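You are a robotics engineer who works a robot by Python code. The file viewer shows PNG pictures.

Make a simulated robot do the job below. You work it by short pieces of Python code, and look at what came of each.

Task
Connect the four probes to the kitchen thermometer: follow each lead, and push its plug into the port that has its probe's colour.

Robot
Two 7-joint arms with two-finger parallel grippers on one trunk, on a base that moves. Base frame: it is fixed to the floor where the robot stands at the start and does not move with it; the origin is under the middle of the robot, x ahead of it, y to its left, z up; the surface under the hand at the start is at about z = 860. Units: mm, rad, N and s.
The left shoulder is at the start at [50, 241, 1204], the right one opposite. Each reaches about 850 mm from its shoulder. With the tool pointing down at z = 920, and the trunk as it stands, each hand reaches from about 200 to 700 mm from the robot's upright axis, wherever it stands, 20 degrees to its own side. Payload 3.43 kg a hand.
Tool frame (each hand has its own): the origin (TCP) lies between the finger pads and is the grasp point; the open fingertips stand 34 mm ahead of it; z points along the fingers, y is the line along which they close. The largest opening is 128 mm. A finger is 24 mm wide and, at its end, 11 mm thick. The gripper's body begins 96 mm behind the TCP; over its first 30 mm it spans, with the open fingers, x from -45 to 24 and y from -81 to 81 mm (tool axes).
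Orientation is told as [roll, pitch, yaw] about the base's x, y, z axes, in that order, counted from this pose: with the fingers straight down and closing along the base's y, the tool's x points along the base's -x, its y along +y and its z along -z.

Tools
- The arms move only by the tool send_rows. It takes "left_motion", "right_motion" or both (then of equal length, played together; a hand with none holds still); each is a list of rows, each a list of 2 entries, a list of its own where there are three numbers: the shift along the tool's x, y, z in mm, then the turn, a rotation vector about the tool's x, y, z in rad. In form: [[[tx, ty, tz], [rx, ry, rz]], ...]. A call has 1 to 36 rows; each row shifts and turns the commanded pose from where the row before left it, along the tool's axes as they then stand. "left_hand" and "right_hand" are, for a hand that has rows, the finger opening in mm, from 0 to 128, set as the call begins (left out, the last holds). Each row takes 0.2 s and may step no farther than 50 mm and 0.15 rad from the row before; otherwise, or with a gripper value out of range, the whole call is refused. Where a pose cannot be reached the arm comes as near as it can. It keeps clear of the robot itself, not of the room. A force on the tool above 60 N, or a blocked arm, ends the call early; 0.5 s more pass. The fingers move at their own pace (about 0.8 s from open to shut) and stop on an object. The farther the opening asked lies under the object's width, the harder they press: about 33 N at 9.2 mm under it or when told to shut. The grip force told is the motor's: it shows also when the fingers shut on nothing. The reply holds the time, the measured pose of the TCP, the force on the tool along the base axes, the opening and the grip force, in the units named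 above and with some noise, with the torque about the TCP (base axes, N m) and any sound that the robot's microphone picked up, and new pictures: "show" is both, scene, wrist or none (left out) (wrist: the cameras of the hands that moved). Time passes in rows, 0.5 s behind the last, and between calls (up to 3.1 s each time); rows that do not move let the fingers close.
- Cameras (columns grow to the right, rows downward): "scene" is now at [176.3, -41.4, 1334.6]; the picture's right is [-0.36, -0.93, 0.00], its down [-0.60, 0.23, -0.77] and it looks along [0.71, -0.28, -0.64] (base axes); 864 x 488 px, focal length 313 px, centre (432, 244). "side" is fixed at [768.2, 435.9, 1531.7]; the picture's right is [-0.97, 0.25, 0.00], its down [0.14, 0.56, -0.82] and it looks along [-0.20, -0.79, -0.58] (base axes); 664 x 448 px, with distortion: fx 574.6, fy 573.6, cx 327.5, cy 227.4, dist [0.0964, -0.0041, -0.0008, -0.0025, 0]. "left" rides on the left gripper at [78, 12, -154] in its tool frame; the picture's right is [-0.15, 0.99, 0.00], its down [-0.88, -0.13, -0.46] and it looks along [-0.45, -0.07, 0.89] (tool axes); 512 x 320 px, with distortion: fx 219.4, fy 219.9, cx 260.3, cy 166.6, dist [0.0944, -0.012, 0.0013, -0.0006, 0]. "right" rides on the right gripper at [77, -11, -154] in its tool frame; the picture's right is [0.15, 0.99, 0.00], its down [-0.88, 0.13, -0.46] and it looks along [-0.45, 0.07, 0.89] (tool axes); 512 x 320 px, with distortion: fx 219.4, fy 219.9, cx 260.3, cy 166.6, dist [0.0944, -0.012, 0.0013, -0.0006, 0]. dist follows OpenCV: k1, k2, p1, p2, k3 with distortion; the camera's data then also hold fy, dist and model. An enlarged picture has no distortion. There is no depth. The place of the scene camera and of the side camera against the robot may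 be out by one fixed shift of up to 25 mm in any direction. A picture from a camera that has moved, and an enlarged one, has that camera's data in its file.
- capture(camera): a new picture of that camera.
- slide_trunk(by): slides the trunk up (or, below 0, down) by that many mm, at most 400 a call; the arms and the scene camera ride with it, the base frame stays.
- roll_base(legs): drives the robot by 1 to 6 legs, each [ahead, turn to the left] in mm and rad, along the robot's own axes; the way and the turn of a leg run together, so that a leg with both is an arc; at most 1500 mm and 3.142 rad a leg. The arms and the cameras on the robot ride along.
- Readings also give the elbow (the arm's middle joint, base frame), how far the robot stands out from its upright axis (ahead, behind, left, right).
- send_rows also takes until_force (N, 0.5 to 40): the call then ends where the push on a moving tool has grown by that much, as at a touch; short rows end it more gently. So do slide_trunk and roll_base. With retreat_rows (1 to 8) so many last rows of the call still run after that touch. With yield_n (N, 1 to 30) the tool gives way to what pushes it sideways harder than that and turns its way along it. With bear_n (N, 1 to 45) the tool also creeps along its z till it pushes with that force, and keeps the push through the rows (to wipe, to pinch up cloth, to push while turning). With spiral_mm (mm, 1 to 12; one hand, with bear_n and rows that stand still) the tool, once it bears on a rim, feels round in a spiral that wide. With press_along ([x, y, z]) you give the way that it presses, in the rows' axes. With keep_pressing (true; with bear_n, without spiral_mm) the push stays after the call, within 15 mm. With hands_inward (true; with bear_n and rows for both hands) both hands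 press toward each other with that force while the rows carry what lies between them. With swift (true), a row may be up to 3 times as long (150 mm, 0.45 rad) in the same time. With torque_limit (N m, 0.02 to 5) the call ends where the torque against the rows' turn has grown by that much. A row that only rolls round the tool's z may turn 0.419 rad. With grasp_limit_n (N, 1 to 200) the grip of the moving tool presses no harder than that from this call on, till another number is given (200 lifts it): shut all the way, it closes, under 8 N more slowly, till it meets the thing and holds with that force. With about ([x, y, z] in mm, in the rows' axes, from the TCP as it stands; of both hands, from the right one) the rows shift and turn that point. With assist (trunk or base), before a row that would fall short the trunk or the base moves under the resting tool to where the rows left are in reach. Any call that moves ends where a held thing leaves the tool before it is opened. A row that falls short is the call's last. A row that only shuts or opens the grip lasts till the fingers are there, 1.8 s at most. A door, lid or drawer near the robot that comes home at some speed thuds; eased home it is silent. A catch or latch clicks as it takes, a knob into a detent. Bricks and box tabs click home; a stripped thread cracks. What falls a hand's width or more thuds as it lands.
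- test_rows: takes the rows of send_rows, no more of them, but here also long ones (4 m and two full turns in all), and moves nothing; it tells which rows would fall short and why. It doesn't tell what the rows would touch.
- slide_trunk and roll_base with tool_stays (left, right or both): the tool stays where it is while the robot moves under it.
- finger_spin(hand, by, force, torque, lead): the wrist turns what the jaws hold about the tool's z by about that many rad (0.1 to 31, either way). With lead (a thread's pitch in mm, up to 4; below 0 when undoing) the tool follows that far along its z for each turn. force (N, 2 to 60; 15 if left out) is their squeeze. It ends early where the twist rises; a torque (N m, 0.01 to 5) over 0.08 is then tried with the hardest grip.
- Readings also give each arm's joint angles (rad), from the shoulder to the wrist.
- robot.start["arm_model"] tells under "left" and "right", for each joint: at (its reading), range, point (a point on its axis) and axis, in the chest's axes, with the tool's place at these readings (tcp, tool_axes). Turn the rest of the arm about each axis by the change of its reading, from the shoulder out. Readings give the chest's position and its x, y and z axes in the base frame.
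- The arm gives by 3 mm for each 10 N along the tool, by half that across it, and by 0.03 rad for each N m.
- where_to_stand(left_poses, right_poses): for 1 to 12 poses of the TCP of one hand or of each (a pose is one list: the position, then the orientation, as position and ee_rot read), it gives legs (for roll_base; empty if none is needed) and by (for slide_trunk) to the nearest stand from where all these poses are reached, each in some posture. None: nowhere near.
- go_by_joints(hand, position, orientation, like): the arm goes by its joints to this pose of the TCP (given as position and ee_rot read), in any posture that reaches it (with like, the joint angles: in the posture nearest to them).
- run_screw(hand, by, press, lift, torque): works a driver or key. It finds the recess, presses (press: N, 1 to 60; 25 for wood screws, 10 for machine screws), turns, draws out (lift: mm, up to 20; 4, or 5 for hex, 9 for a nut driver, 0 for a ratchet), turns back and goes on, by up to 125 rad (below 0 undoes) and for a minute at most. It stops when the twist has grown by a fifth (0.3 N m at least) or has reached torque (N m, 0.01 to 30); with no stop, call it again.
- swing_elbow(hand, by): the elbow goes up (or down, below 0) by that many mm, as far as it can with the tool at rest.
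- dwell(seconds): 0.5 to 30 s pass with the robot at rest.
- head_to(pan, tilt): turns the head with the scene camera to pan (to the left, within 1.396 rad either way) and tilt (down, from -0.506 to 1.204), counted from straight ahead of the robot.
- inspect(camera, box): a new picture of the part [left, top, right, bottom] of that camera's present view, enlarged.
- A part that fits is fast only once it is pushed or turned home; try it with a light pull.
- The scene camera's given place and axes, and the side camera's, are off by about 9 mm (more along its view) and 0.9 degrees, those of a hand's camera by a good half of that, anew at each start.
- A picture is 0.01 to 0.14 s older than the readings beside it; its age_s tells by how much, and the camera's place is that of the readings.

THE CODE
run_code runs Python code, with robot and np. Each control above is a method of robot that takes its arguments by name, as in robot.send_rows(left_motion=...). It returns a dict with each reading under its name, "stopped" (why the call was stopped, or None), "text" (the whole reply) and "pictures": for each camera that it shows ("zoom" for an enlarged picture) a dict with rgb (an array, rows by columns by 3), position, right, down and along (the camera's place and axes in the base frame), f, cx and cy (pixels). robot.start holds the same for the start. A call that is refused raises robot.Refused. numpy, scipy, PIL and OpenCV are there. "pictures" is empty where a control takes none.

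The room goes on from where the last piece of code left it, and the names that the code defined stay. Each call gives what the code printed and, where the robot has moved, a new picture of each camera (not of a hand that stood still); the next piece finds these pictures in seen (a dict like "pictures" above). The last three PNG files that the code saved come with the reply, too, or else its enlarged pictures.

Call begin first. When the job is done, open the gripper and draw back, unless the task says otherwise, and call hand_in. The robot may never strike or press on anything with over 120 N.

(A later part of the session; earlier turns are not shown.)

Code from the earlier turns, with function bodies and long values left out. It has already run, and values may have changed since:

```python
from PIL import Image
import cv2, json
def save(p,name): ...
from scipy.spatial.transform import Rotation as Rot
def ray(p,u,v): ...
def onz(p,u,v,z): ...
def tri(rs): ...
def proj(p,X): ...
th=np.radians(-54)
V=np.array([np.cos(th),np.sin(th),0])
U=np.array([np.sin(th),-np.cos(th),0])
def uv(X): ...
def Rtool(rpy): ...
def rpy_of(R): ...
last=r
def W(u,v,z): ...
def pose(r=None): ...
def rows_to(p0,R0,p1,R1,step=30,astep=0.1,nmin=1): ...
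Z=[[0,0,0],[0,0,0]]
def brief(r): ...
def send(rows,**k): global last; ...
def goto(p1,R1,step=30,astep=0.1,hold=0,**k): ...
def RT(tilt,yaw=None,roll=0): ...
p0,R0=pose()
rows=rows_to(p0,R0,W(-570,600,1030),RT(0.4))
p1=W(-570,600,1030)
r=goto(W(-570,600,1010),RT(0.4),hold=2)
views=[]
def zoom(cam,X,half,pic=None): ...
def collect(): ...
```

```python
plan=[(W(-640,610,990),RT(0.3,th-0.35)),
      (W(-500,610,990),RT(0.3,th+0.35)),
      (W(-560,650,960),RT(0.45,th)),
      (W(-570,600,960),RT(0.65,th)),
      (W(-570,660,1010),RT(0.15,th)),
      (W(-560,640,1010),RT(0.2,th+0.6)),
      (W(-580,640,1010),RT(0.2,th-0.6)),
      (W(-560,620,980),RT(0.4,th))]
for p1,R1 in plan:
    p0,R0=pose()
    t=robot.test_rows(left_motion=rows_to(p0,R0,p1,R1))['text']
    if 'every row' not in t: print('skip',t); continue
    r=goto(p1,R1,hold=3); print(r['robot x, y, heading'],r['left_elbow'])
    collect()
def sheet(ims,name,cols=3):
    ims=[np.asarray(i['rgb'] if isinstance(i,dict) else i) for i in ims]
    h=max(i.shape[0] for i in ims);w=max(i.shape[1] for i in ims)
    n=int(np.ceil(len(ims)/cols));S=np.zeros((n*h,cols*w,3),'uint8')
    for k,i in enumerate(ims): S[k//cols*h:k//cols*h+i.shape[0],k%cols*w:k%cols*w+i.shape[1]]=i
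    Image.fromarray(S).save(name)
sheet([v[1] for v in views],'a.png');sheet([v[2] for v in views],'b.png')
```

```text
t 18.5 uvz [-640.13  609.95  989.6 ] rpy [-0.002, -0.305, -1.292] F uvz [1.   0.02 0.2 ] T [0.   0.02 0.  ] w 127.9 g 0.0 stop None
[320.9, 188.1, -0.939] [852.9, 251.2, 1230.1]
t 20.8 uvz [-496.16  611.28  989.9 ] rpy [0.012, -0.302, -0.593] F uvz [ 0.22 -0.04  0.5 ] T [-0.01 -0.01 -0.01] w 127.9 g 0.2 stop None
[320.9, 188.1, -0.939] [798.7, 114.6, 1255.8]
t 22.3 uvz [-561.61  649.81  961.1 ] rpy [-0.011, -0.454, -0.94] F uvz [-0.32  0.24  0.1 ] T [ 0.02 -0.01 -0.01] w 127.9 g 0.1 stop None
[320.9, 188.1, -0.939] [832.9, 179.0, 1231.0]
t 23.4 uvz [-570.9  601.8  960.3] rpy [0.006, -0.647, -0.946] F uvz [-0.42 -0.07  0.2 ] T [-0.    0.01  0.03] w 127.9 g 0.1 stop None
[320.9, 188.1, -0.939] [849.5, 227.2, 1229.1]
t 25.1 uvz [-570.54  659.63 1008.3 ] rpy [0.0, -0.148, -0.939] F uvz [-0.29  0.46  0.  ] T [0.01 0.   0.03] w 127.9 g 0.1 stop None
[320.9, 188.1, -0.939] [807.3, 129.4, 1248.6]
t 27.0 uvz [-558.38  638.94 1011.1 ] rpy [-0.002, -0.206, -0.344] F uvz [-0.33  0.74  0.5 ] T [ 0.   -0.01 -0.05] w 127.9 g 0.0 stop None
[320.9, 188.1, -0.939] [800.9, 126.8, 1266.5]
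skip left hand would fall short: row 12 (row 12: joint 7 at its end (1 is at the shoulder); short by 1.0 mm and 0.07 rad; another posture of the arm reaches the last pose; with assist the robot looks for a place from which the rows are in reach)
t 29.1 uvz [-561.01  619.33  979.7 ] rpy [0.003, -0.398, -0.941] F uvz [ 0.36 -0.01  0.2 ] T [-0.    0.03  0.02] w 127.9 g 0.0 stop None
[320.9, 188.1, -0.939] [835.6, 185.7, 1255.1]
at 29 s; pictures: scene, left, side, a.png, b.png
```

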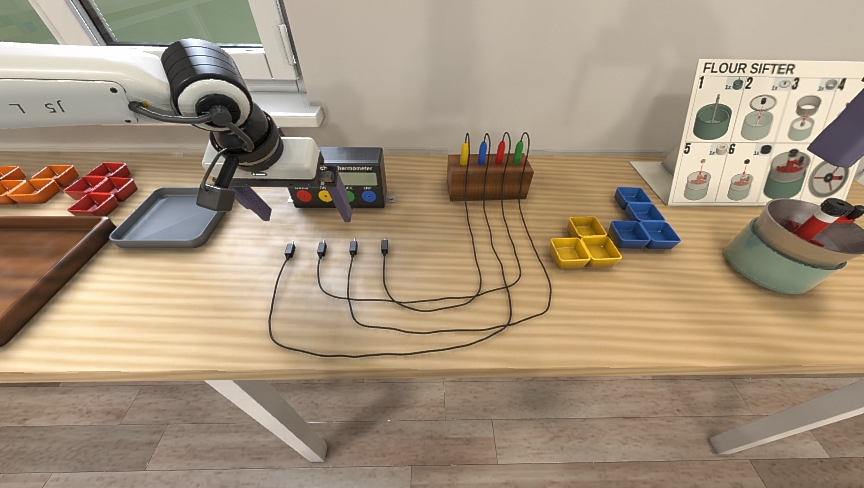

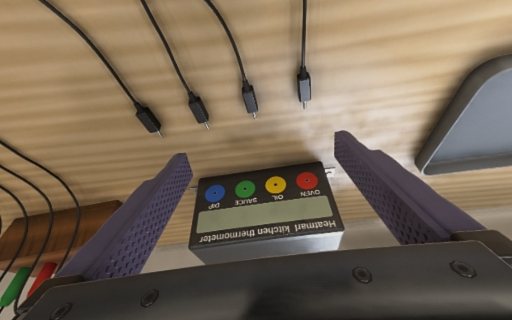

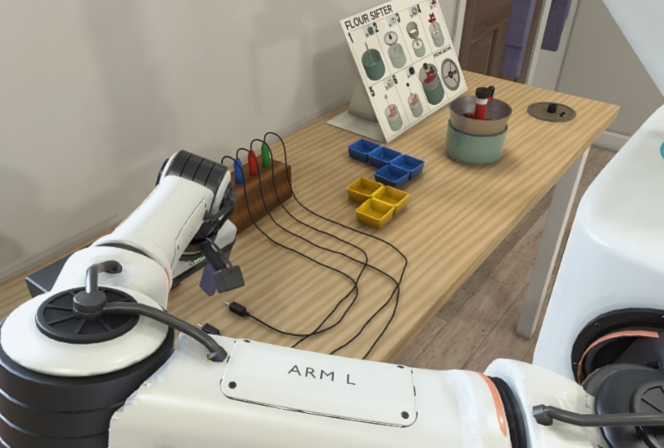

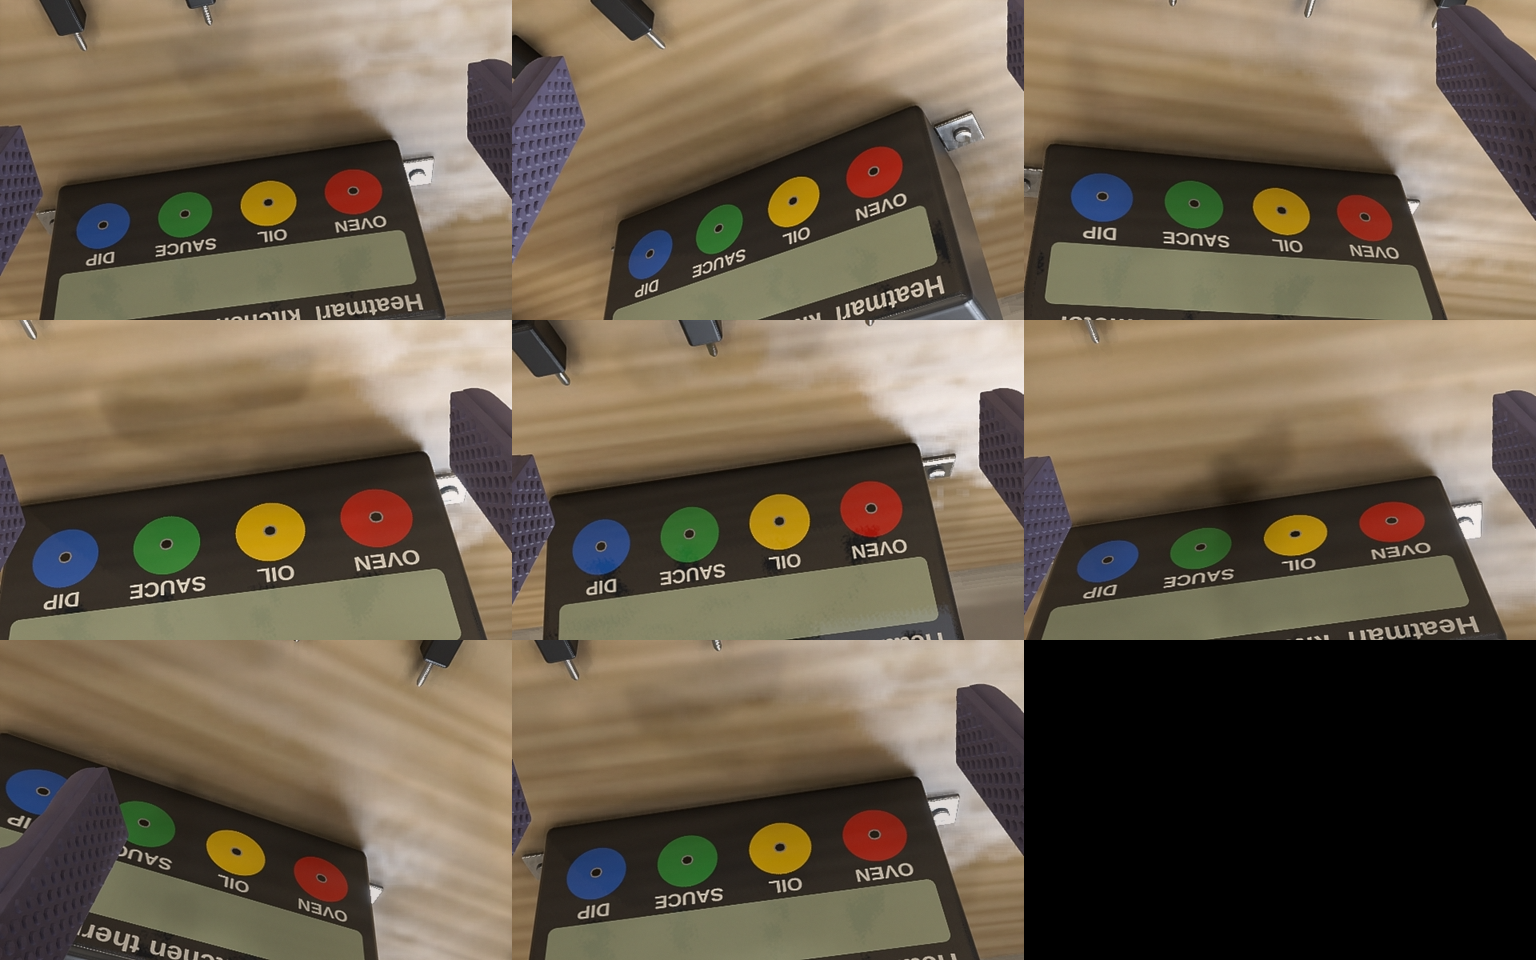

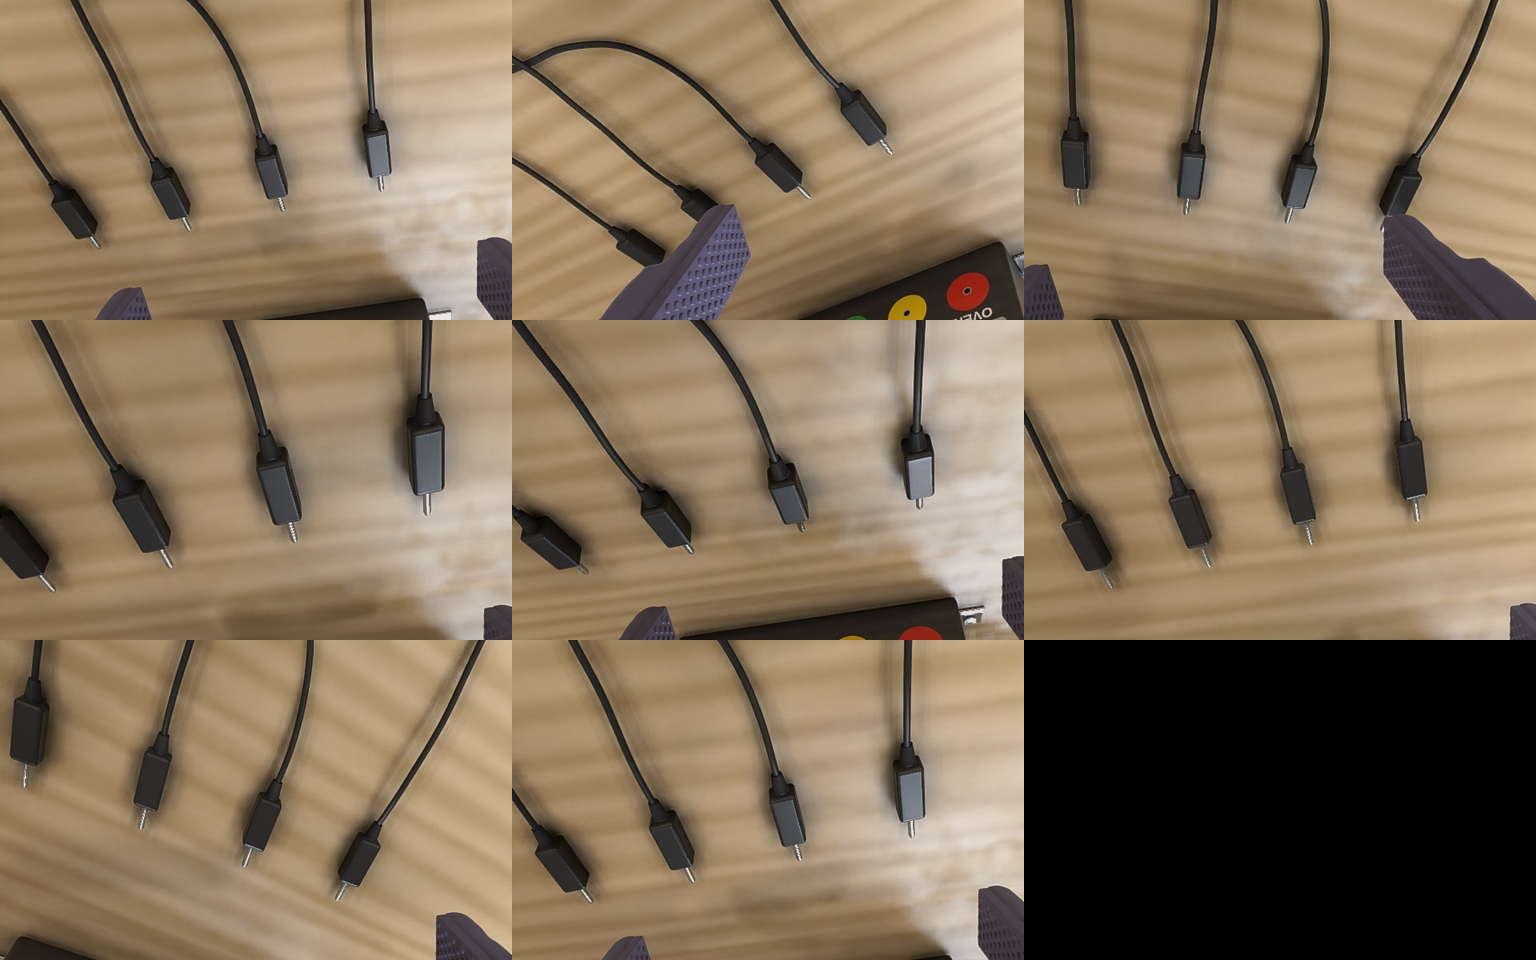

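```python
from scipy.optimize import least_squares
from scipy import ndimage as ndi
ph=[[(353,190),(268,202),(185,213),(102,225)],[(874,171),(793,201),(718,228),(649,254)],[(1365,217),(1281,210),(1194,203),(1102,196)],
[(376,517),(270,530),(166,544),(65,557)],[(871,508),(779,521),(689,533),(601,546)],[(1391,520),(1295,534),(1200,547),(1107,560)],
[(321,878),(236,852),(144,823),(43,791)],[(874,834),(780,847),(687,860),(596,872)]]
tips=[[(382,191),(283,211),(189,230),(99,247)],[(891,153),(810,198),None,None],[None,(1288,222),(1186,214),(1078,205)],
[(427,514),(294,542),(171,567),(54,590)],[(920,508),(803,531),(692,553),(587,573)],[(1417,521),(1311,544),(1209,566),(1111,587)],
[(338,900),(245,867),(141,829),(25,787)],[(912,837),(800,860),(693,881),(591,902)]]
def hole(z,u,v,rad=6):
    g=np.asarray(z['rgb'],float).max(2)
    for it in range(2):
        y,x=np.mgrid[int(round(v))-rad:int(round(v))+rad+1,int(round(u))-rad:int(round(u))+rad+1]
        w=np.clip(95-g[y,x],0,40)*((x-u)**2+(y-v)**2<=rad*rad)
        u,v=(w*x).sum()/w.sum(),(w*y).sum()/w.sum()
    return u,v
obs=[]
for i,vw in enumerate(views):
    ox,oy=i%3*512,i//3*320
    for j in range(4):
        u,v=ph[i][j];obs.append((vw[1],j,hole(vw[1],u-ox,v-oy),1.0))
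        if tips[i][j]: u,v=tips[i][j];obs.append((vw[2],4+j,(u-ox,v-oy),0.6))
def corr(z,c):
    q=dict(z);tR=z['tR']
    dR=tR@Rot.from_rotvec(c[3:6]).as_matrix()@tR.T
    q['position']=np.array(z['position'])+tR@c[:3]
    for k in('right','down','along'): q[k]=dR@np.array(z[k])
    return q
def pj(z,X):
    X=X-z['position'];d=X@z['along']
    return np.array([z['cx']+z['f']*(X@z['right'])/d,z['cy']+z['f']*(X@z['down'])/d])
X0=np.array([tri([ray(z,*p) for z,j,p,w in obs if j==k])[0] for k in range(8)])
print(np.array([uv(x) for x in X0]))
def res(x):
    c=x[:6];X=x[6:].reshape(-1,3)
    return np.concatenate([w*(pj(corr(z,c),X[j])-p) for z,j,p,w in obs]+[c[:3]/4,c[3:]/0.008])
s=least_squares(res,np.r_[np.zeros(6),X0.ravel()],x_scale=np.r_[1,1,1,.003,.003,.003,np.ones(24)])
CAL=s.x[:6];X=s.x[6:].reshape(-1,3)
print(CAL[:3],CAL[3:]*57.3,np.sqrt(np.mean(s.fun**2)),np.sqrt(np.mean(res(np.r_[np.zeros(6),X0.ravel()])**2)))
print(np.array([uv(x) for x in X]))
print(np.sqrt(np.diag(np.linalg.inv(s.jac.T@s.jac)))[:12])
print(s.fun[:-6].reshape(-1,2).T)
```

```text
[[-615.8   757.8   901.75]
 [-569.59  758.31  901.98]
 [-523.34  758.74  902.2 ]
 [-477.05  759.36  902.33]
 [-616.29  653.25  872.39]
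 [-556.3   656.81  873.65]
 [-496.07  660.99  873.51]
 [-435.61  665.14  873.11]]
[-1.34  0.32  8.49] [-0.18 -0.05 -0.05] 0.7673494431028502 1.1104010163106275
[[-616.5   756.76  898.62]
 [-571.21  757.39  898.69]
 [-525.86  757.96  898.74]
 [-480.45  758.71  898.72]
 [-616.76  653.97  870.58]
 [-558.    657.73  871.17]
 [-499.13  661.57  871.38]
 [-440.03  665.84  870.71]]
[0.98 1.09 1.4  0.   0.   0.   0.61 0.56 0.99 0.55 0.59 0.96]
[[ 0.58  0.03  0.79  0.68  0.93  0.73  1.18  0.94 -0.61 -0.37 -0.55 -0.83 -0.46 -0.44 -1.08 -1.13 -1.06 -1.19 -0.48 -1.37 -0.27  0.63  0.53  0.49  0.89  0.38
  -0.22  0.25 -0.28  0.84 -0.12  1.06  0.22  1.21  0.5   1.43  0.78 -2.04 -0.51 -1.95 -0.58 -1.83 -0.69 -1.6  -0.55  0.79 -0.41  0.62 -0.1   0.64  0.13  0.61
  -0.19  0.87  0.46  0.65  0.29  0.37  0.08  0.03  0.01]
 [ 0.59  0.34  0.6   0.43  0.45  0.45  0.38  0.96  1.1   0.6   1.05  0.51  1.02  1.16 -0.76 -0.8   0.09 -0.86 -0.47 -1.09 -0.95  0.7   0.35  0.72  0.    0.8
   0.28  0.76  0.56 -1.66 -0.74 -1.43 -0.3  -1.25 -0.29 -1.09 -0.29 -0.52 -0.43 -0.71 -0.52 -0.75 -0.58 -1.   -0.48  0.86  0.5   0.69  0.12  0.54  0.2   0.61
  -0.09 -0.03 -0.47 -0.02 -0.32  0.02  0.21  0.15 -0.13]]
at 29 s; pictures: none, as the robot has not moved
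```

```python
PORT={k:X[i].copy() for i,k in enumerate(['red','yellow','green','blue'])}
TIP={k:X[4+i].copy() for i,k in enumerate(['blue','red','green','yellow'])}
TILT=0.35
def ftip(p,R,d=34): return p+R[:,2]*d
R1=RT(TILT)
r=goto(W(-558,630,900)-R1[:,2]*34,R1,hold=4,left_hand=40)
def zc(X,half,cam='left'):
    z=zoom(cam,X,half)
    return corr(z,CAL) if cam=='left' else z
z1=zc(W(-558,632,875),45);save(z1,'a.png')
z2=zoom('scene',W(-558,632,885),72);save(z2,'b.png')
```

```text
t 30.4 uvz [-556.93  617.12  932.1 ] rpy [-0.003, -0.348, -0.941] F uvz [0.78 0.05 1.2 ] T [-0.03 -0.02  0.03] w 39.5 g 0.0 stop None
at 30 s; pictures: scene, left, side, a.png, b.png
```

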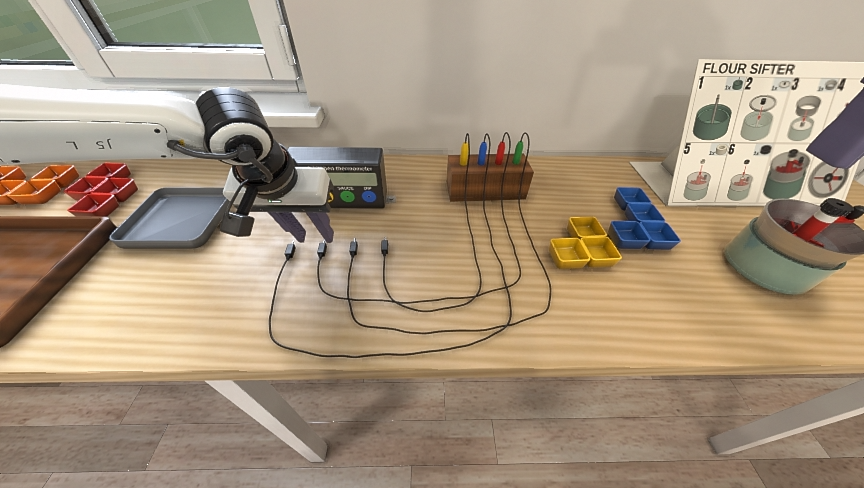

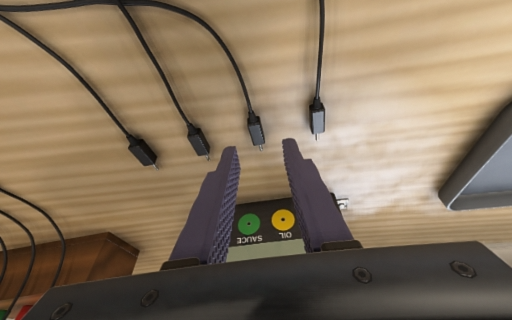

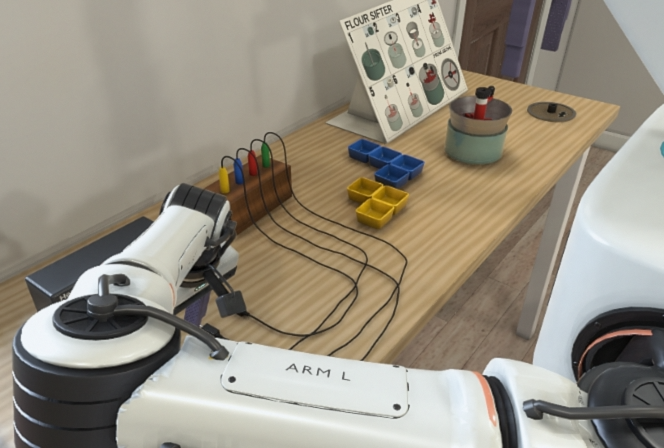

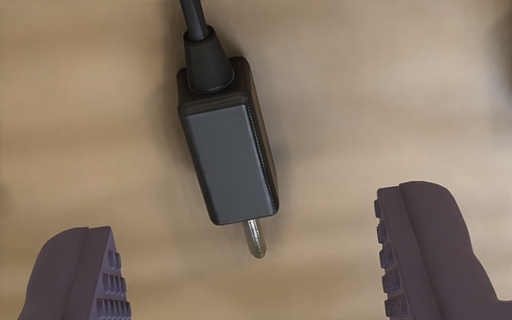

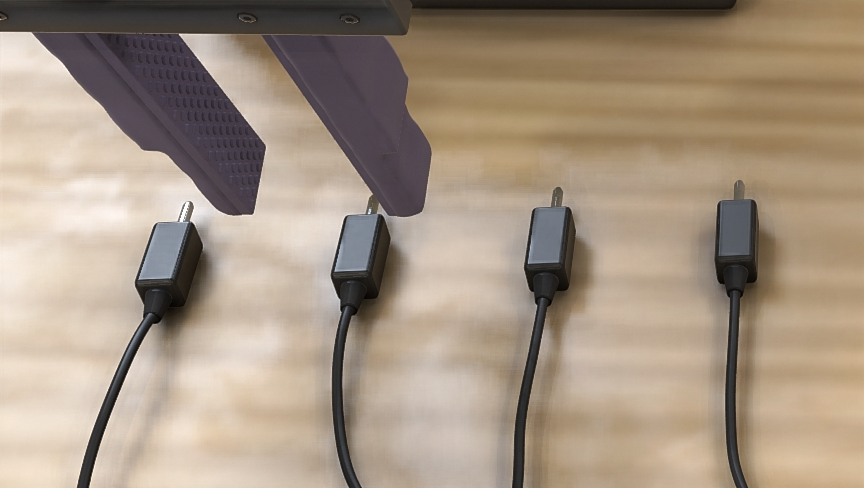

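```python
from scipy.spatial import ConvexHull
def pjs(z,X):
    X=np.atleast_2d(X)-z['position'];d=X@z['along']
    return np.c_[z['cx']+z['f']*(X@z['right'])/d,z['cy']+z['f']*(X@z['down'])/d]
def frame(yaw,pitch=0): # columns: forward,left,up
    return Rot.from_euler('ZY',[yaw,-pitch]).as_matrix()
def boxpts(c,F,L,w,h,rr=1.0):
    P=[]
    for a in(-1,1):
     for b in(-1,1):
      for d in(-1,1):
        for k in range(3):
            e=np.array([L/2,w/2,h/2])-rr*0.6;e[k]+=rr*0.6
            P.append(c+F@(e*[a,b,d]))
    return np.array(P)
def sdist(P2,Q):
    H=ConvexHull(P2);return (Q@H.equations[:,:2].T+H.equations[:,2]).max(1)
def edgepts(z,thr=None):
    im=np.asarray(z['rgb'],float)
    g=cv2.GaussianBlur(im[...,0]-0.5*im[...,2],(0,0),0.6)
    m=(g<45).astype('uint8');m=ndi.binary_fill_holes(m).astype('uint8')
    cs,_=cv2.findContours(m,cv2.RETR_EXTERNAL,cv2.CHAIN_APPROX_NONE)
    return np.vstack([c[:,0] for c in cs if len(c)>50]).astype(float)
Zs=[corr(v[2],CAL) for v in views]+[z1]
Es=[edgepts(z) for z in Zs]
names=['blue','red','green','yellow']
def fitplugs(Zs,Es,x0,tips):
  x=x0.copy()
  for it,band in enumerate([3,2,1.2,1.0]):
    sel=[]
    for j in range(4):
        c=x[3+4*j:6+4*j];F=frame(x[6+4*j])
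        for z,E in zip(Zs,Es):
            sc=((c-z['position'])@z['along'])/z['f']
            P2=pjs(z,boxpts(c,F,*x[:3]))
            if P2.min()<0 or P2[:,0].max()>511 or P2[:,1].max()>319: continue
            d=sdist(P2,E)*sc
            ax=pjs(z,[c-F[:,0]*(x[0]/2+t) for t in np.arange(0,12,1.)])
            db=np.min(np.linalg.norm(E[:,None]-ax[None],axis=2),1)*sc
            k=(abs(d)<band)&(db>5)
            if k.sum()>20: sel.append((j,z,E[k],sc))
    def rs(x):
        out=[]
        for j,z,E,sc in sel:
            out.append((sdist(pjs(z,boxpts(x[3+4*j:6+4*j],frame(x[6+4*j]),*x[:3])),E)+0.5)*sc)
        return np.concatenate(out)
    s=least_squares(rs,x,loss='soft_l1',f_scale=0.4,x_scale=np.r_[1,1,1,[1,1,1,.05]*4]);x=s.x
  return x,np.sqrt(np.mean(s.fun**2))
x0=np.r_[28,12,16,np.concatenate([np.r_[TIP[n]-V*26,th] for n in names])]
xp,e=fitplugs(Zs,Es,x0,TIP)
print(xp[:3],e)
PL={}
for j,n in enumerate(names):
    c=xp[3+4*j:6+4*j];y=xp[6+4*j];PL[n]=(c,y)
    print(n,uv(c),np.degrees(y-th),frame(y).T@(TIP[n]-c))
def overlay(z,pts,col=(0,255,0),im=None):
    im=np.ascontiguousarray(z['rgb']).copy() if im is None else im
    for q in pjs(z,pts): cv2.circle(im,(int(round(q[0]*4)),int(round(q[1]*4))),5,col,-1,cv2.LINE_AA,2)
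    return im
ims=[]
for z in [Zs[3],Zs[5],Zs[6],Zs[8]]:
    ims.append(overlay(z,np.vstack([boxpts(PL[n][0],frame(PL[n][1]),*xp[:3],rr=0) for n in names]+[TIP[n] for n in names])))
sheet(ims,'a.png',2)
```

```text
[27.06 11.99 13.64] 0.4462163358416298
blue [-614.49  626.55  868.25] 3.7495584017407126 [27.51  0.47  2.33]
red [-555.37  630.3   869.47] 4.209168093454116 [27.55  0.6   1.7 ]
green [-496.8   634.75  869.74] 3.9694594073348526 [26.92  0.47  1.64]
yellow [-438.18  638.61  870.07] 5.13306982265827 [27.29 -0.6   0.63]
at 30 s; pictures: a.png
```

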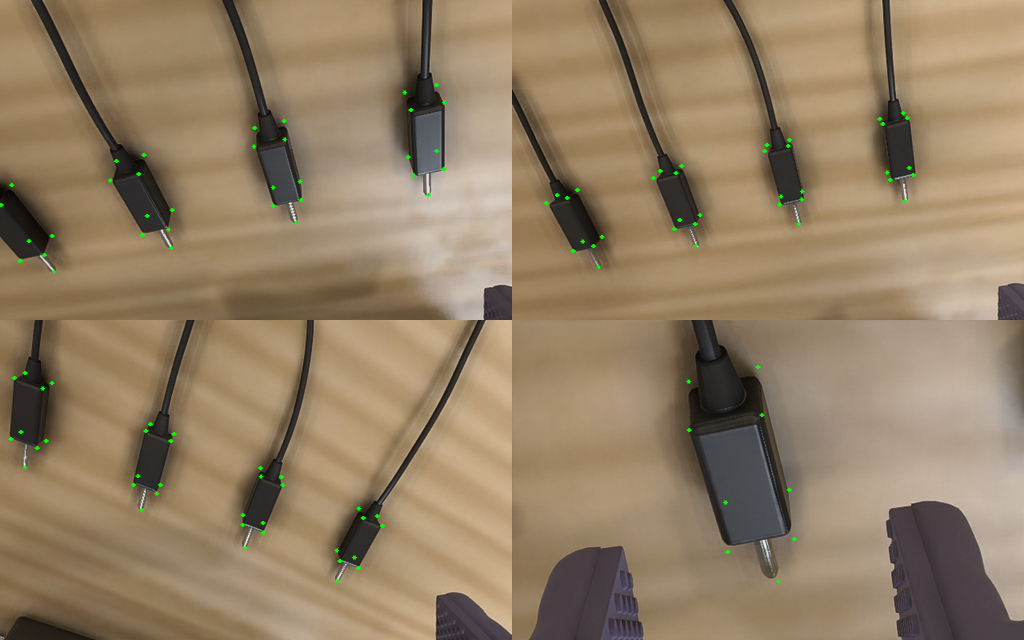

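```python
def toolray(z,u,v):
    o,d=ray(z,u,v);return z['tR'].T@(o-z['tp']),z['tR'].T@d
za=corr(views[0][1],CAL)
for pa,pb_,sg in [((22,126),(110,227),-1),((467,63),(378,188),1)]:
    o1,d1=toolray(za,*pa);o2,d2=toolray(z1,*pb_)
    print(tri([(o1-np.array([0,sg*63.95,0]),d1),(o2-np.array([0,sg*19.75,0]),d2)]))
zb=corr(views[1][1],CAL)
o,d=toolray(zb,584-512,124);print('far corner',o+d*(-65.5-o[1])/d[1],o+d*(34-o[2])/d[2])
o,d=toolray(zb,564-512,57);print('near corner',o+d*(-65.5-o[1])/d[1],o+d*(34-o[2])/d[2])
# touch table in front of the plugs
r=goto(W(-528,690,900)-R1[:,2]*34,R1,hold=1,left_hand=20)
r=goto(W(-528,690,878)-R1[:,2]*34,R1,hold=2)
r=goto(W(-528,690,858)-R1[:,2]*34,R1,step=1.5,until_force=2.5)
print(uv(ftip(*pose())));print(r['text'])
z2=zoom('scene',W(-528,690,875),72);save(z2,'b.png')
z3=zoom('side',W(-528,690,875),56);save(z3,'c.png')
p,R=pose();r=goto(p+[0,0,30],R1,hold=1)
```

```text
(array([ 7.76,  0.2 , 32.63]), [0.3226337071260662, 0.3226337071260652])
(array([ 5.66,  1.91, 39.3 ]), [0.21080976542946847, 0.21080976542948515])
far corner [-17.31 -65.5   36.72] [-15.93 -64.35  34.  ]
near corner [  5.21 -65.5   38.02] [  6.73 -63.82  34.  ]
t 31.8 uvz [-526.46  679.65  932.  ] rpy [-0.003, -0.352, -0.941] F uvz [-0.08  0.06  0.7 ] T [-0.03 -0.02  0.  ] w 19.5 g 0.0 stop None
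t 32.6 uvz [-528.77  678.85  910.2 ] rpy [-0.003, -0.353, -0.941] F uvz [-0.85 -0.99 -0.1 ] T [0.03 0.03 0.01] w 19.5 g 0.1 stop None
t 35.6 uvz [-528.16  678.66  894.6 ] rpy [0.005, -0.35, -0.944] F uvz [-0.46 -1.15 -0.4 ] T [-0.02  0.   -0.01] w 19.5 g 0.0 stop stopped in row 13 (left hand): the force on the tool changed by as much as was asked; the commanded pose now lies on the row's line, as far along as the tool got
[-528.32  690.32  862.66]
time: 35.6
left_position: [826.2, -238.6, 894.6]
left_ee_rot: [0.005, -0.35, -0.944]
left_contact_force: [-0.3, 1.2, -0.4]
left_wrist_torque: [0.02, 0.01, -0.01]
left_gripper_width: 19.5
left_finger_force: 0.0
left_joint angles: [1.597, 0.407, -1.911, 1.216, -1.719, 1.038, -2.243]
left_elbow: [799.9, 114.8, 1204.5]
right_position: [249.3, -318.5, 1239.0]
right_ee_rot: [0.002, 0.001, -0.941]
right_contact_force: [0.1, -1.1, 0.3]
right_wrist_torque: [-0.03, 0.0, 0.02]
right_gripper_width: 128.0
right_finger_force: 0.1
right_joint angles: [-0.159, 2.251, 0.583, 1.707, -0.836, 1.773, -2.665]
right_elbow: [-2.7, -176.1, 1401.6]
left joints allow a turn about the tool's z of: [0.698, -5.411]
trunk travel left (down, up): [-374.0, 27.0]
robot x, y, heading: [320.9, 188.1, -0.939]
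stands out: [664.0, 280.0, 419.0, 548.0]
chest position: [320.0, 185.0, 1201.4]
chest axes: [[0.5899, -0.8075, 0.0001], [0.8075, 0.5899, 0.0], [-0.0001, 0.0001, 1.0]]
head pan, tilt: [0.0, 0.799]
stopped in row 13 (left hand): the force on the tool changed by as much as was asked; the commanded pose now lies on the row's line, as far along as the tool got
t 36.4 uvz [-529.12  678.37  925.3 ] rpy [-0.004, -0.351, -0.952] F uvz [-0.08  0.06 -0.8 ] T [-0.04 -0.01  0.  ] w 19.5 g 0.0 stop None
at 36 s; pictures: scene, left, side, b.png, c.png
```

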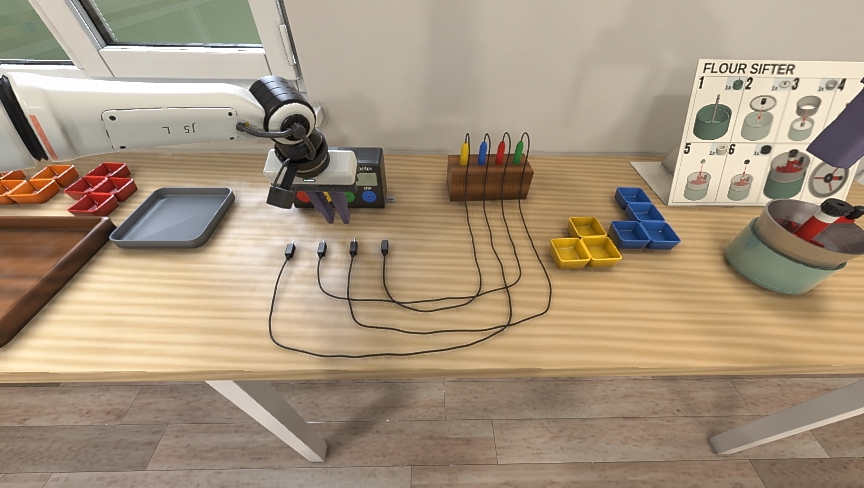

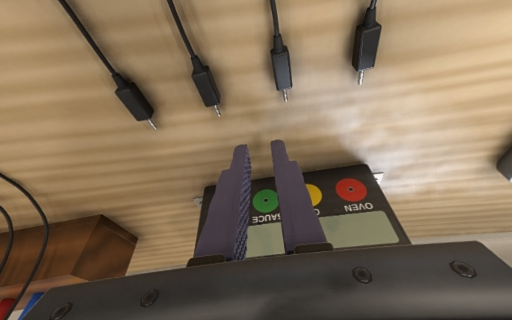

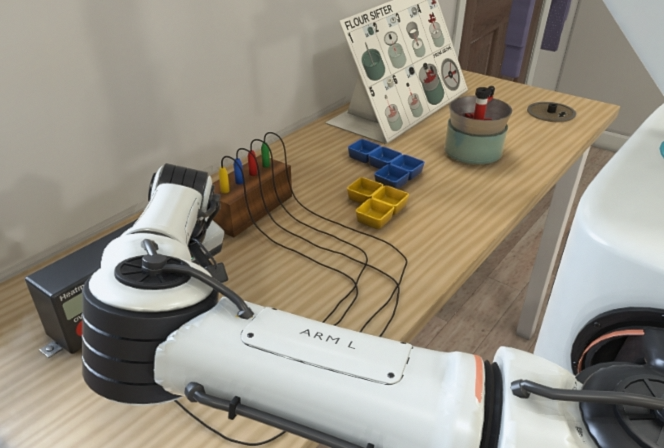

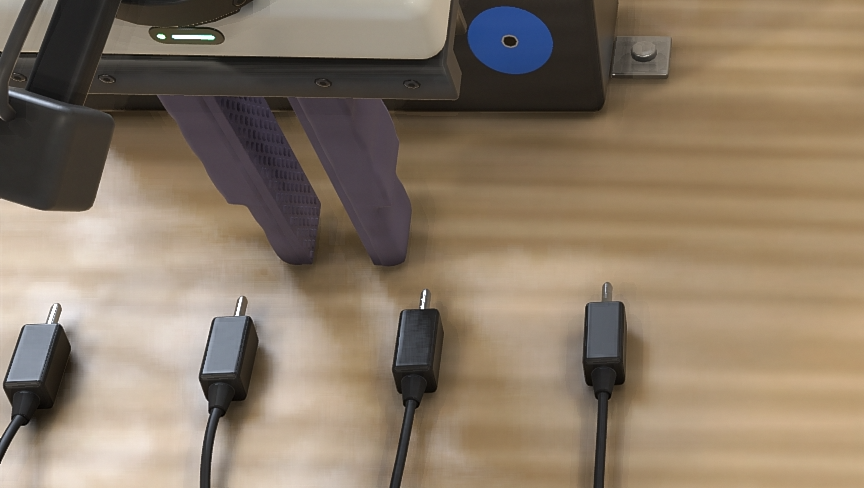

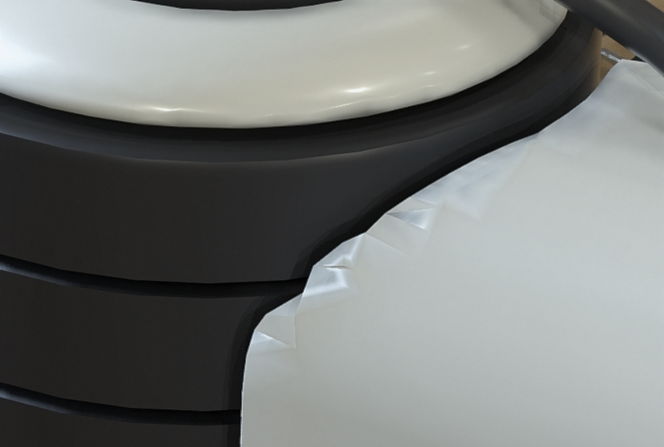

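```python
TILT=0.22
YP=th+0.0143
NP=np.array([np.cos(YP),np.sin(YP),0])
def settle(p1,R1,tol=0.5,n=3,**k):
    for i in range(n):
        p,R=pose()
        if np.linalg.norm(p-p1)<tol and np.linalg.norm(Rot.from_matrix(R.T@R1).as_rotvec())<0.006: break
        goto(p1,R1,hold=2,**k)
    return last
def grasp_pose(n,ztip=864.2):
    c,y=PL[n];R=RT(TILT,y);F=frame(y)
    t=c-F[:,0]*6;t[2]=ztip
    return t-R[:,2]*34,R
pg,Rg=grasp_pose('red')
p0,R0=pose()
pin=PORT['red']-NP*19-RT(TILT,YP)[:,2]*34+[0,0,-6]
print(robot.test_rows(left_motion=rows_to(p0,R0,pg,Rg,500)+rows_to(pg,Rg,pin,RT(TILT,YP),500)+rows_to(pin,RT(TILT,YP),pin+U*136,RT(TILT,YP),500))['text'])
goto(pg+[0,0,30],Rg,hold=2,left_hand=30)
settle(pg+[0,0,20],Rg)
goto(pg+[0,0,2],Rg,step=4,hold=2,until_force=6)
settle(pg,Rg)
z1=zc(PL['red'][0],45);
Image.fromarray(overlay(z1,np.vstack([boxpts(PL['red'][0],frame(PL['red'][1]),*xp[:3],rr=0),TIP['red']]))).save('a.png')
z2=zoom('scene',PL['red'][0],72);save(z2,'b.png')
```

```text
every row is in reach
t 37.4 uvz [-554.7   617.47  928.5 ] rpy [-0.003, -0.219, -0.862] F uvz [ 0.01  0.36 -0.6 ] T [0.   0.   0.01] w 29.3 g 0.1 stop None
t 38.1 uvz [-552.48  616.6   916.9 ] rpy [0.008, -0.218, -0.875] F uvz [-0.16  0.12 -0.2 ] T [ 0.03  0.06 -0.02] w 29.3 g 0.1 stop None
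t 39.0 uvz [-554.85  617.09  917.1 ] rpy [0.0, -0.22, -0.864] F uvz [ 0.58 -0.05  0.7 ] T [0.   0.02 0.03] w 29.3 g 0.1 stop None
t 39.7 uvz [-554.85  617.09  916.7 ] rpy [-0.001, -0.219, -0.871] F uvz [0.2 0.1 0. ] T [-0.01 -0.01  0.05] w 29.3 g 0.0 stop None
t 41.3 uvz [-555.15  617.18  898.8 ] rpy [-0.001, -0.219, -0.871] F uvz [ 0.6  -0.19  1.4 ] T [-0.02 -0.03 -0.04] w 29.3 g 0.1 stop None
t 42.0 uvz [-553.64  616.21  898.  ] rpy [-0.001, -0.219, -0.871] F uvz [ 0.32 -0.24 -0.5 ] T [ 0.    0.04 -0.02] w 29.3 g 0.0 stop None
t 42.7 uvz [-554.43  616.65  898.8 ] rpy [0.0, -0.218, -0.862] F uvz [-0.15  0.48 -0.9 ] T [0.   0.   0.01] w 29.3 g 0.0 stop None
t 43.4 uvz [-554.71  615.75  895.9 ] rpy [-0.002, -0.226, -0.87] F uvz [-0.26  1.18  0.3 ] T [-0.03  0.01  0.01] w 29.3 g 0.2 stop None
at 43 s; pictures: scene, left, side, a.png, b.png
```

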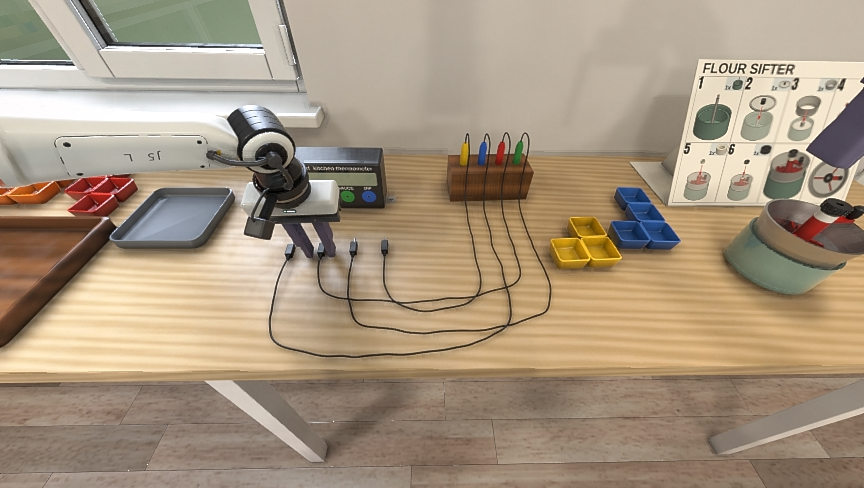

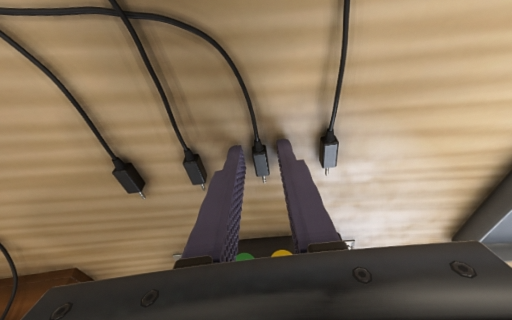

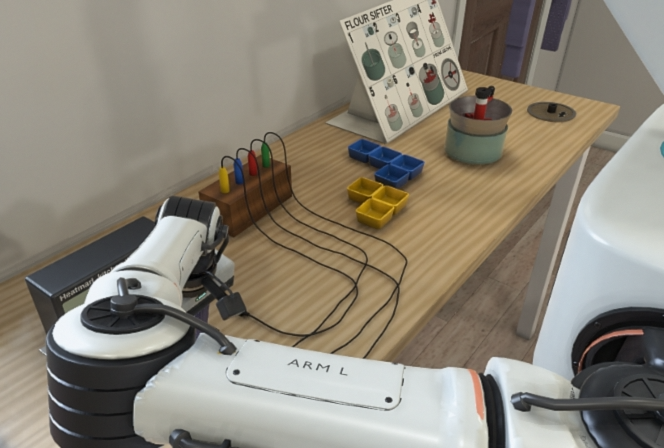

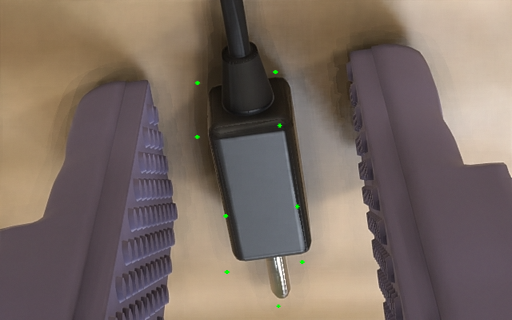

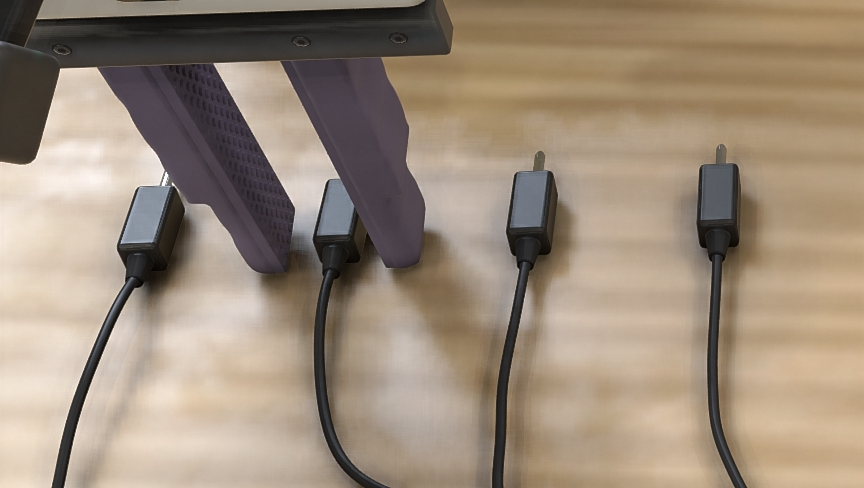

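```python
send([[[0,0,-0.6],[0,0,0]]]+[Z]*5,left_hand=0)
def held(half=45):
    p,R=pose();return zc(p+R@np.array([-8,0,28]),half)
h0=held();save(h0,'a.png')
p,R=pose()
goto(p+[0,0,28],R,step=6,hold=2)
h1=held();save(h1,'b.png')
z2=zoom('scene',ftip(*pose()),72);save(z2,'c.png')
```

```text
t 45.2 uvz [-554.58  616.27  898.5 ] rpy [-0.002, -0.226, -0.87] F uvz [0.06 0.08 0.2 ] T [-0.02  0.    0.  ] w 11.6 g 32.9 stop None
t 46.7 uvz [-554.9   617.37  927.  ] rpy [-0.001, -0.226, -0.868] F uvz [-0.32 -0.26 -0.2 ] T [0.01 0.   0.02] w 11.6 g 33.1 stop None
at 47 s; pictures: scene, left, side, a.png, b.png, c.png
```

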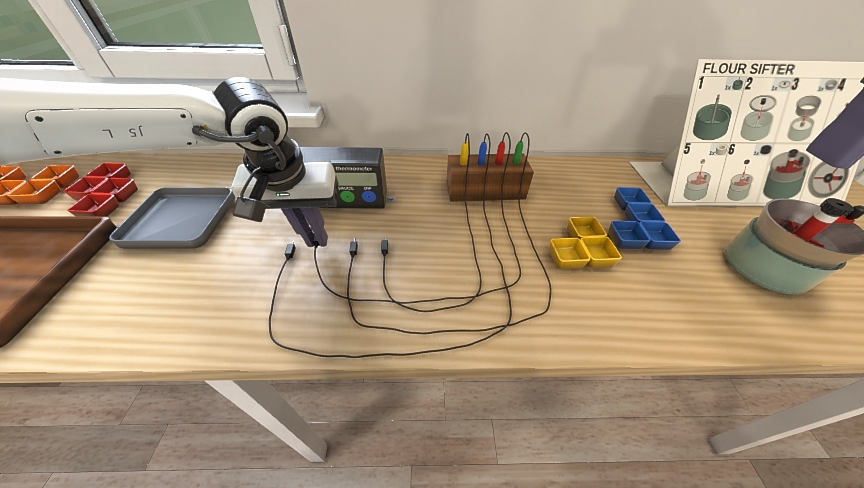

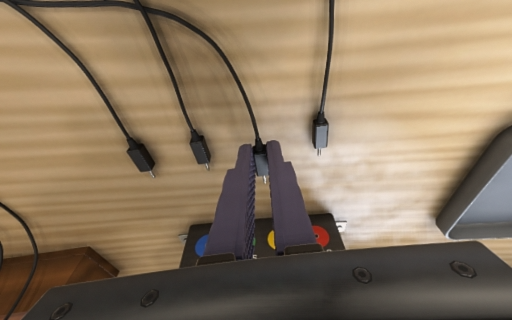

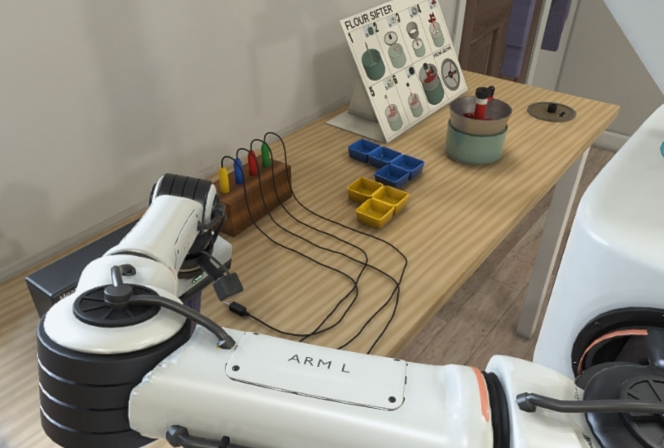

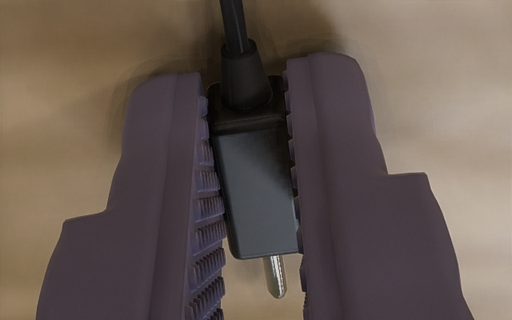

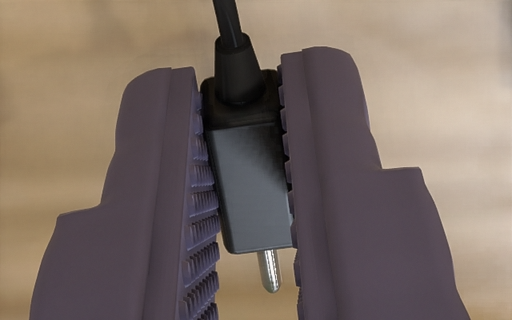

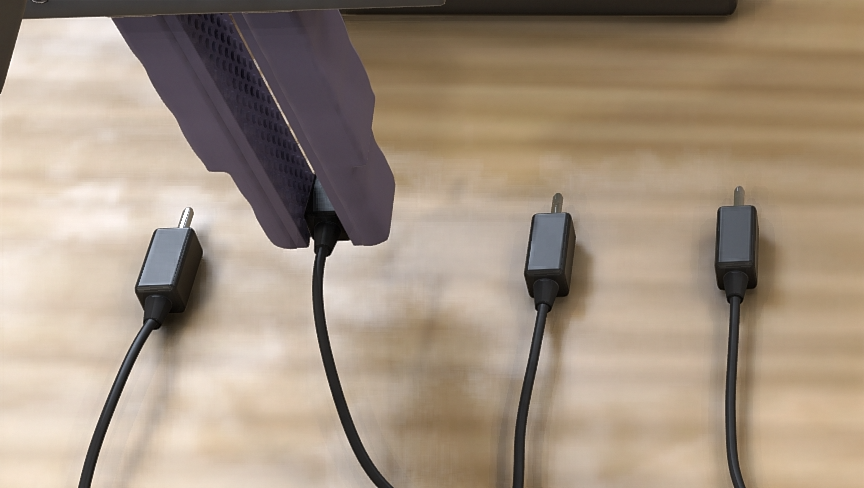

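```python
def tip_tool(h,u,v,z=870.7):
    T=onz(h,u,v,z);t=h['tR'].T@(T-h['tp'])
    ax=h['tR'].T@np.r_[-h['tR'][:2,0]/np.linalg.norm(h['tR'][:2,0]),0]
    return t,ax
tt,ax=tip_tool(h0,279,297);print(tt,ax,uv(onz(h0,279,297,870.7)),uv(TIP['red']))
print(pjs(h1,h1['tp']+h1['tR']@tt))
tl=np.arcsin(ax[2]);print(tl)
RI=RT(tl,YP)
def tipw(): p,R=pose();return p+R@tt
def prel(n): # tip relative to port: right, forward, up
    d=tipw()-PORT[n];return np.array([d@np.cross(NP,[0,0,1]),d@NP,d[2]])
def at(n,gap,du=0,dz=0): return PORT[n]-NP*gap+np.cross(NP,[0,0,1])*du+[0,0,dz]-RI@tt
p,R=pose()
goto(at('red',70,0,8),RI,step=10)
goto(at('red',12),RI,step=8,hold=2)
print(prel('red'))
def look(n):
    h=zc(PORT[n]-NP*10,43)
    im=overlay(h,[tipw()]);im=overlay(h,[PORT[n]],(255,0,255),im);Image.fromarray(im).save('a.png')
    z2=zoom('scene',PORT[n]-NP*15,72);save(z2,'b.png')
    return h,z2
h,z2=look('red')
```

```text
[-35.43   1.29  36.67] [-0.97  0.    0.22] [-558.89  658.82  870.7 ] [-558.    657.73  871.17]
[[279.32 295.37]]
0.2259995401441868
t 48.6 uvz [-613.13  644.23  931.2 ] rpy [0.005, -0.223, -0.931] F uvz [ 0.71 -0.39  0.3 ] T [0.   0.02 0.  ] w 11.6 g 32.7 stop None
t 50.6 uvz [-613.88  702.74  927.4 ] rpy [0.003, -0.232, -0.932] F uvz [ 0.29 -0.46  0.4 ] T [0.01 0.02 0.02] w 11.6 g 33.9 stop None
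[  0.61 -11.14   1.25]
at 51 s; pictures: scene, left, side, a.png, b.png
```

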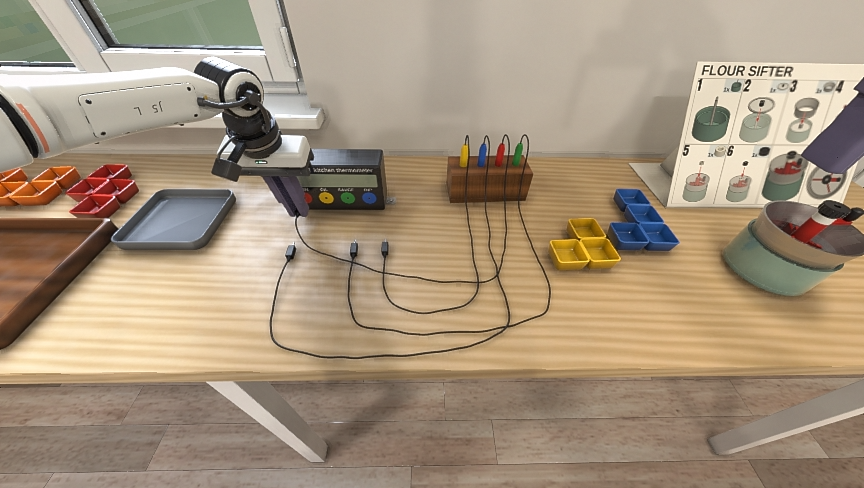

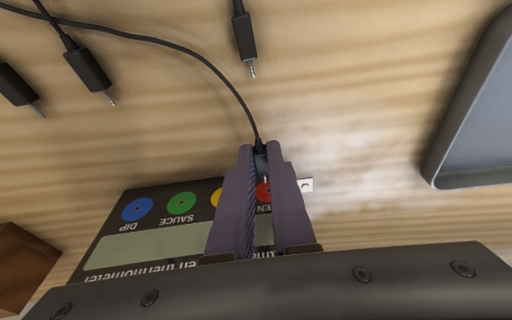

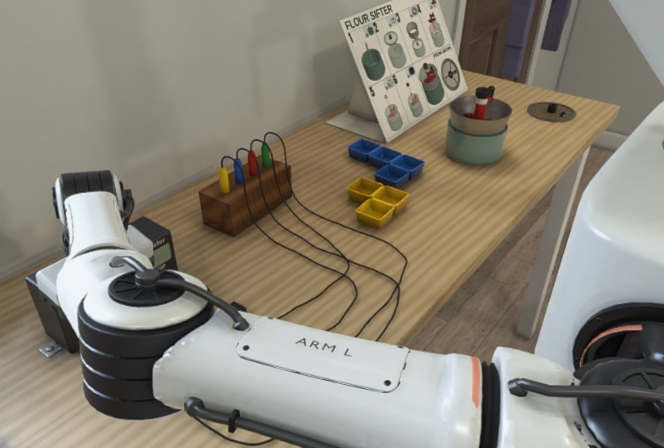

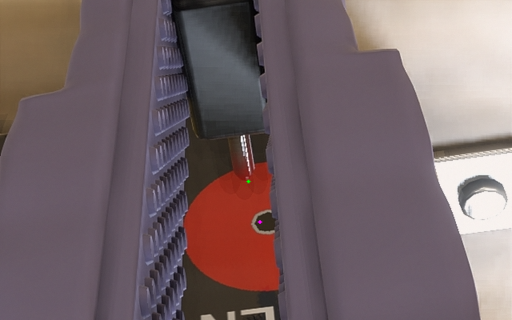

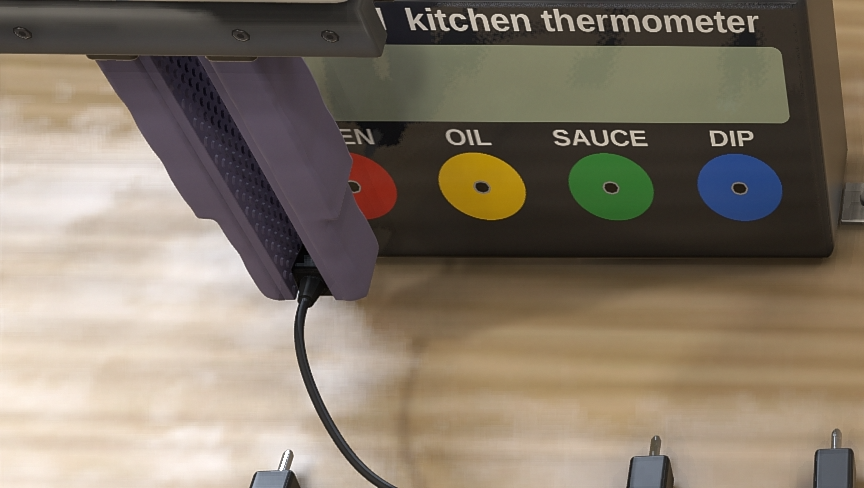

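```python
PORT0={k:v.copy() for k,v in PORT.items()}
def onface(h,u,v,n):
    o,d=ray(h,u,v);return o+d*((PORT0[n]-o)@NP)/(d@NP)
def retip(h,u,v):
    o,d=toolray(h,u,v);return o+d*((tt-o)@d)
PORT['red']=onface(h,266,222,'red');print(uv(PORT['red']-PORT0['red']))
tt=retip(h,246.5,181);print(tt)
goto(at('red',3.5),RI,step=3,hold=2,until_force=4)
print(prel('red'))
h,z2=look('red')
```

```text
[-1.1  -0.02  0.31]
[-35.41   1.06  36.67]
t 51.8 uvz [-614.22  709.42  927.5 ] rpy [-0.003, -0.224, -0.925] F uvz [ 0.21 -0.9  -0.7 ] T [ 0.    0.   -0.01] w 11.6 g 32.8 stop None
[ 1.62 -4.71  0.69]
at 52 s; pictures: scene, left, side, a.png, b.png
```

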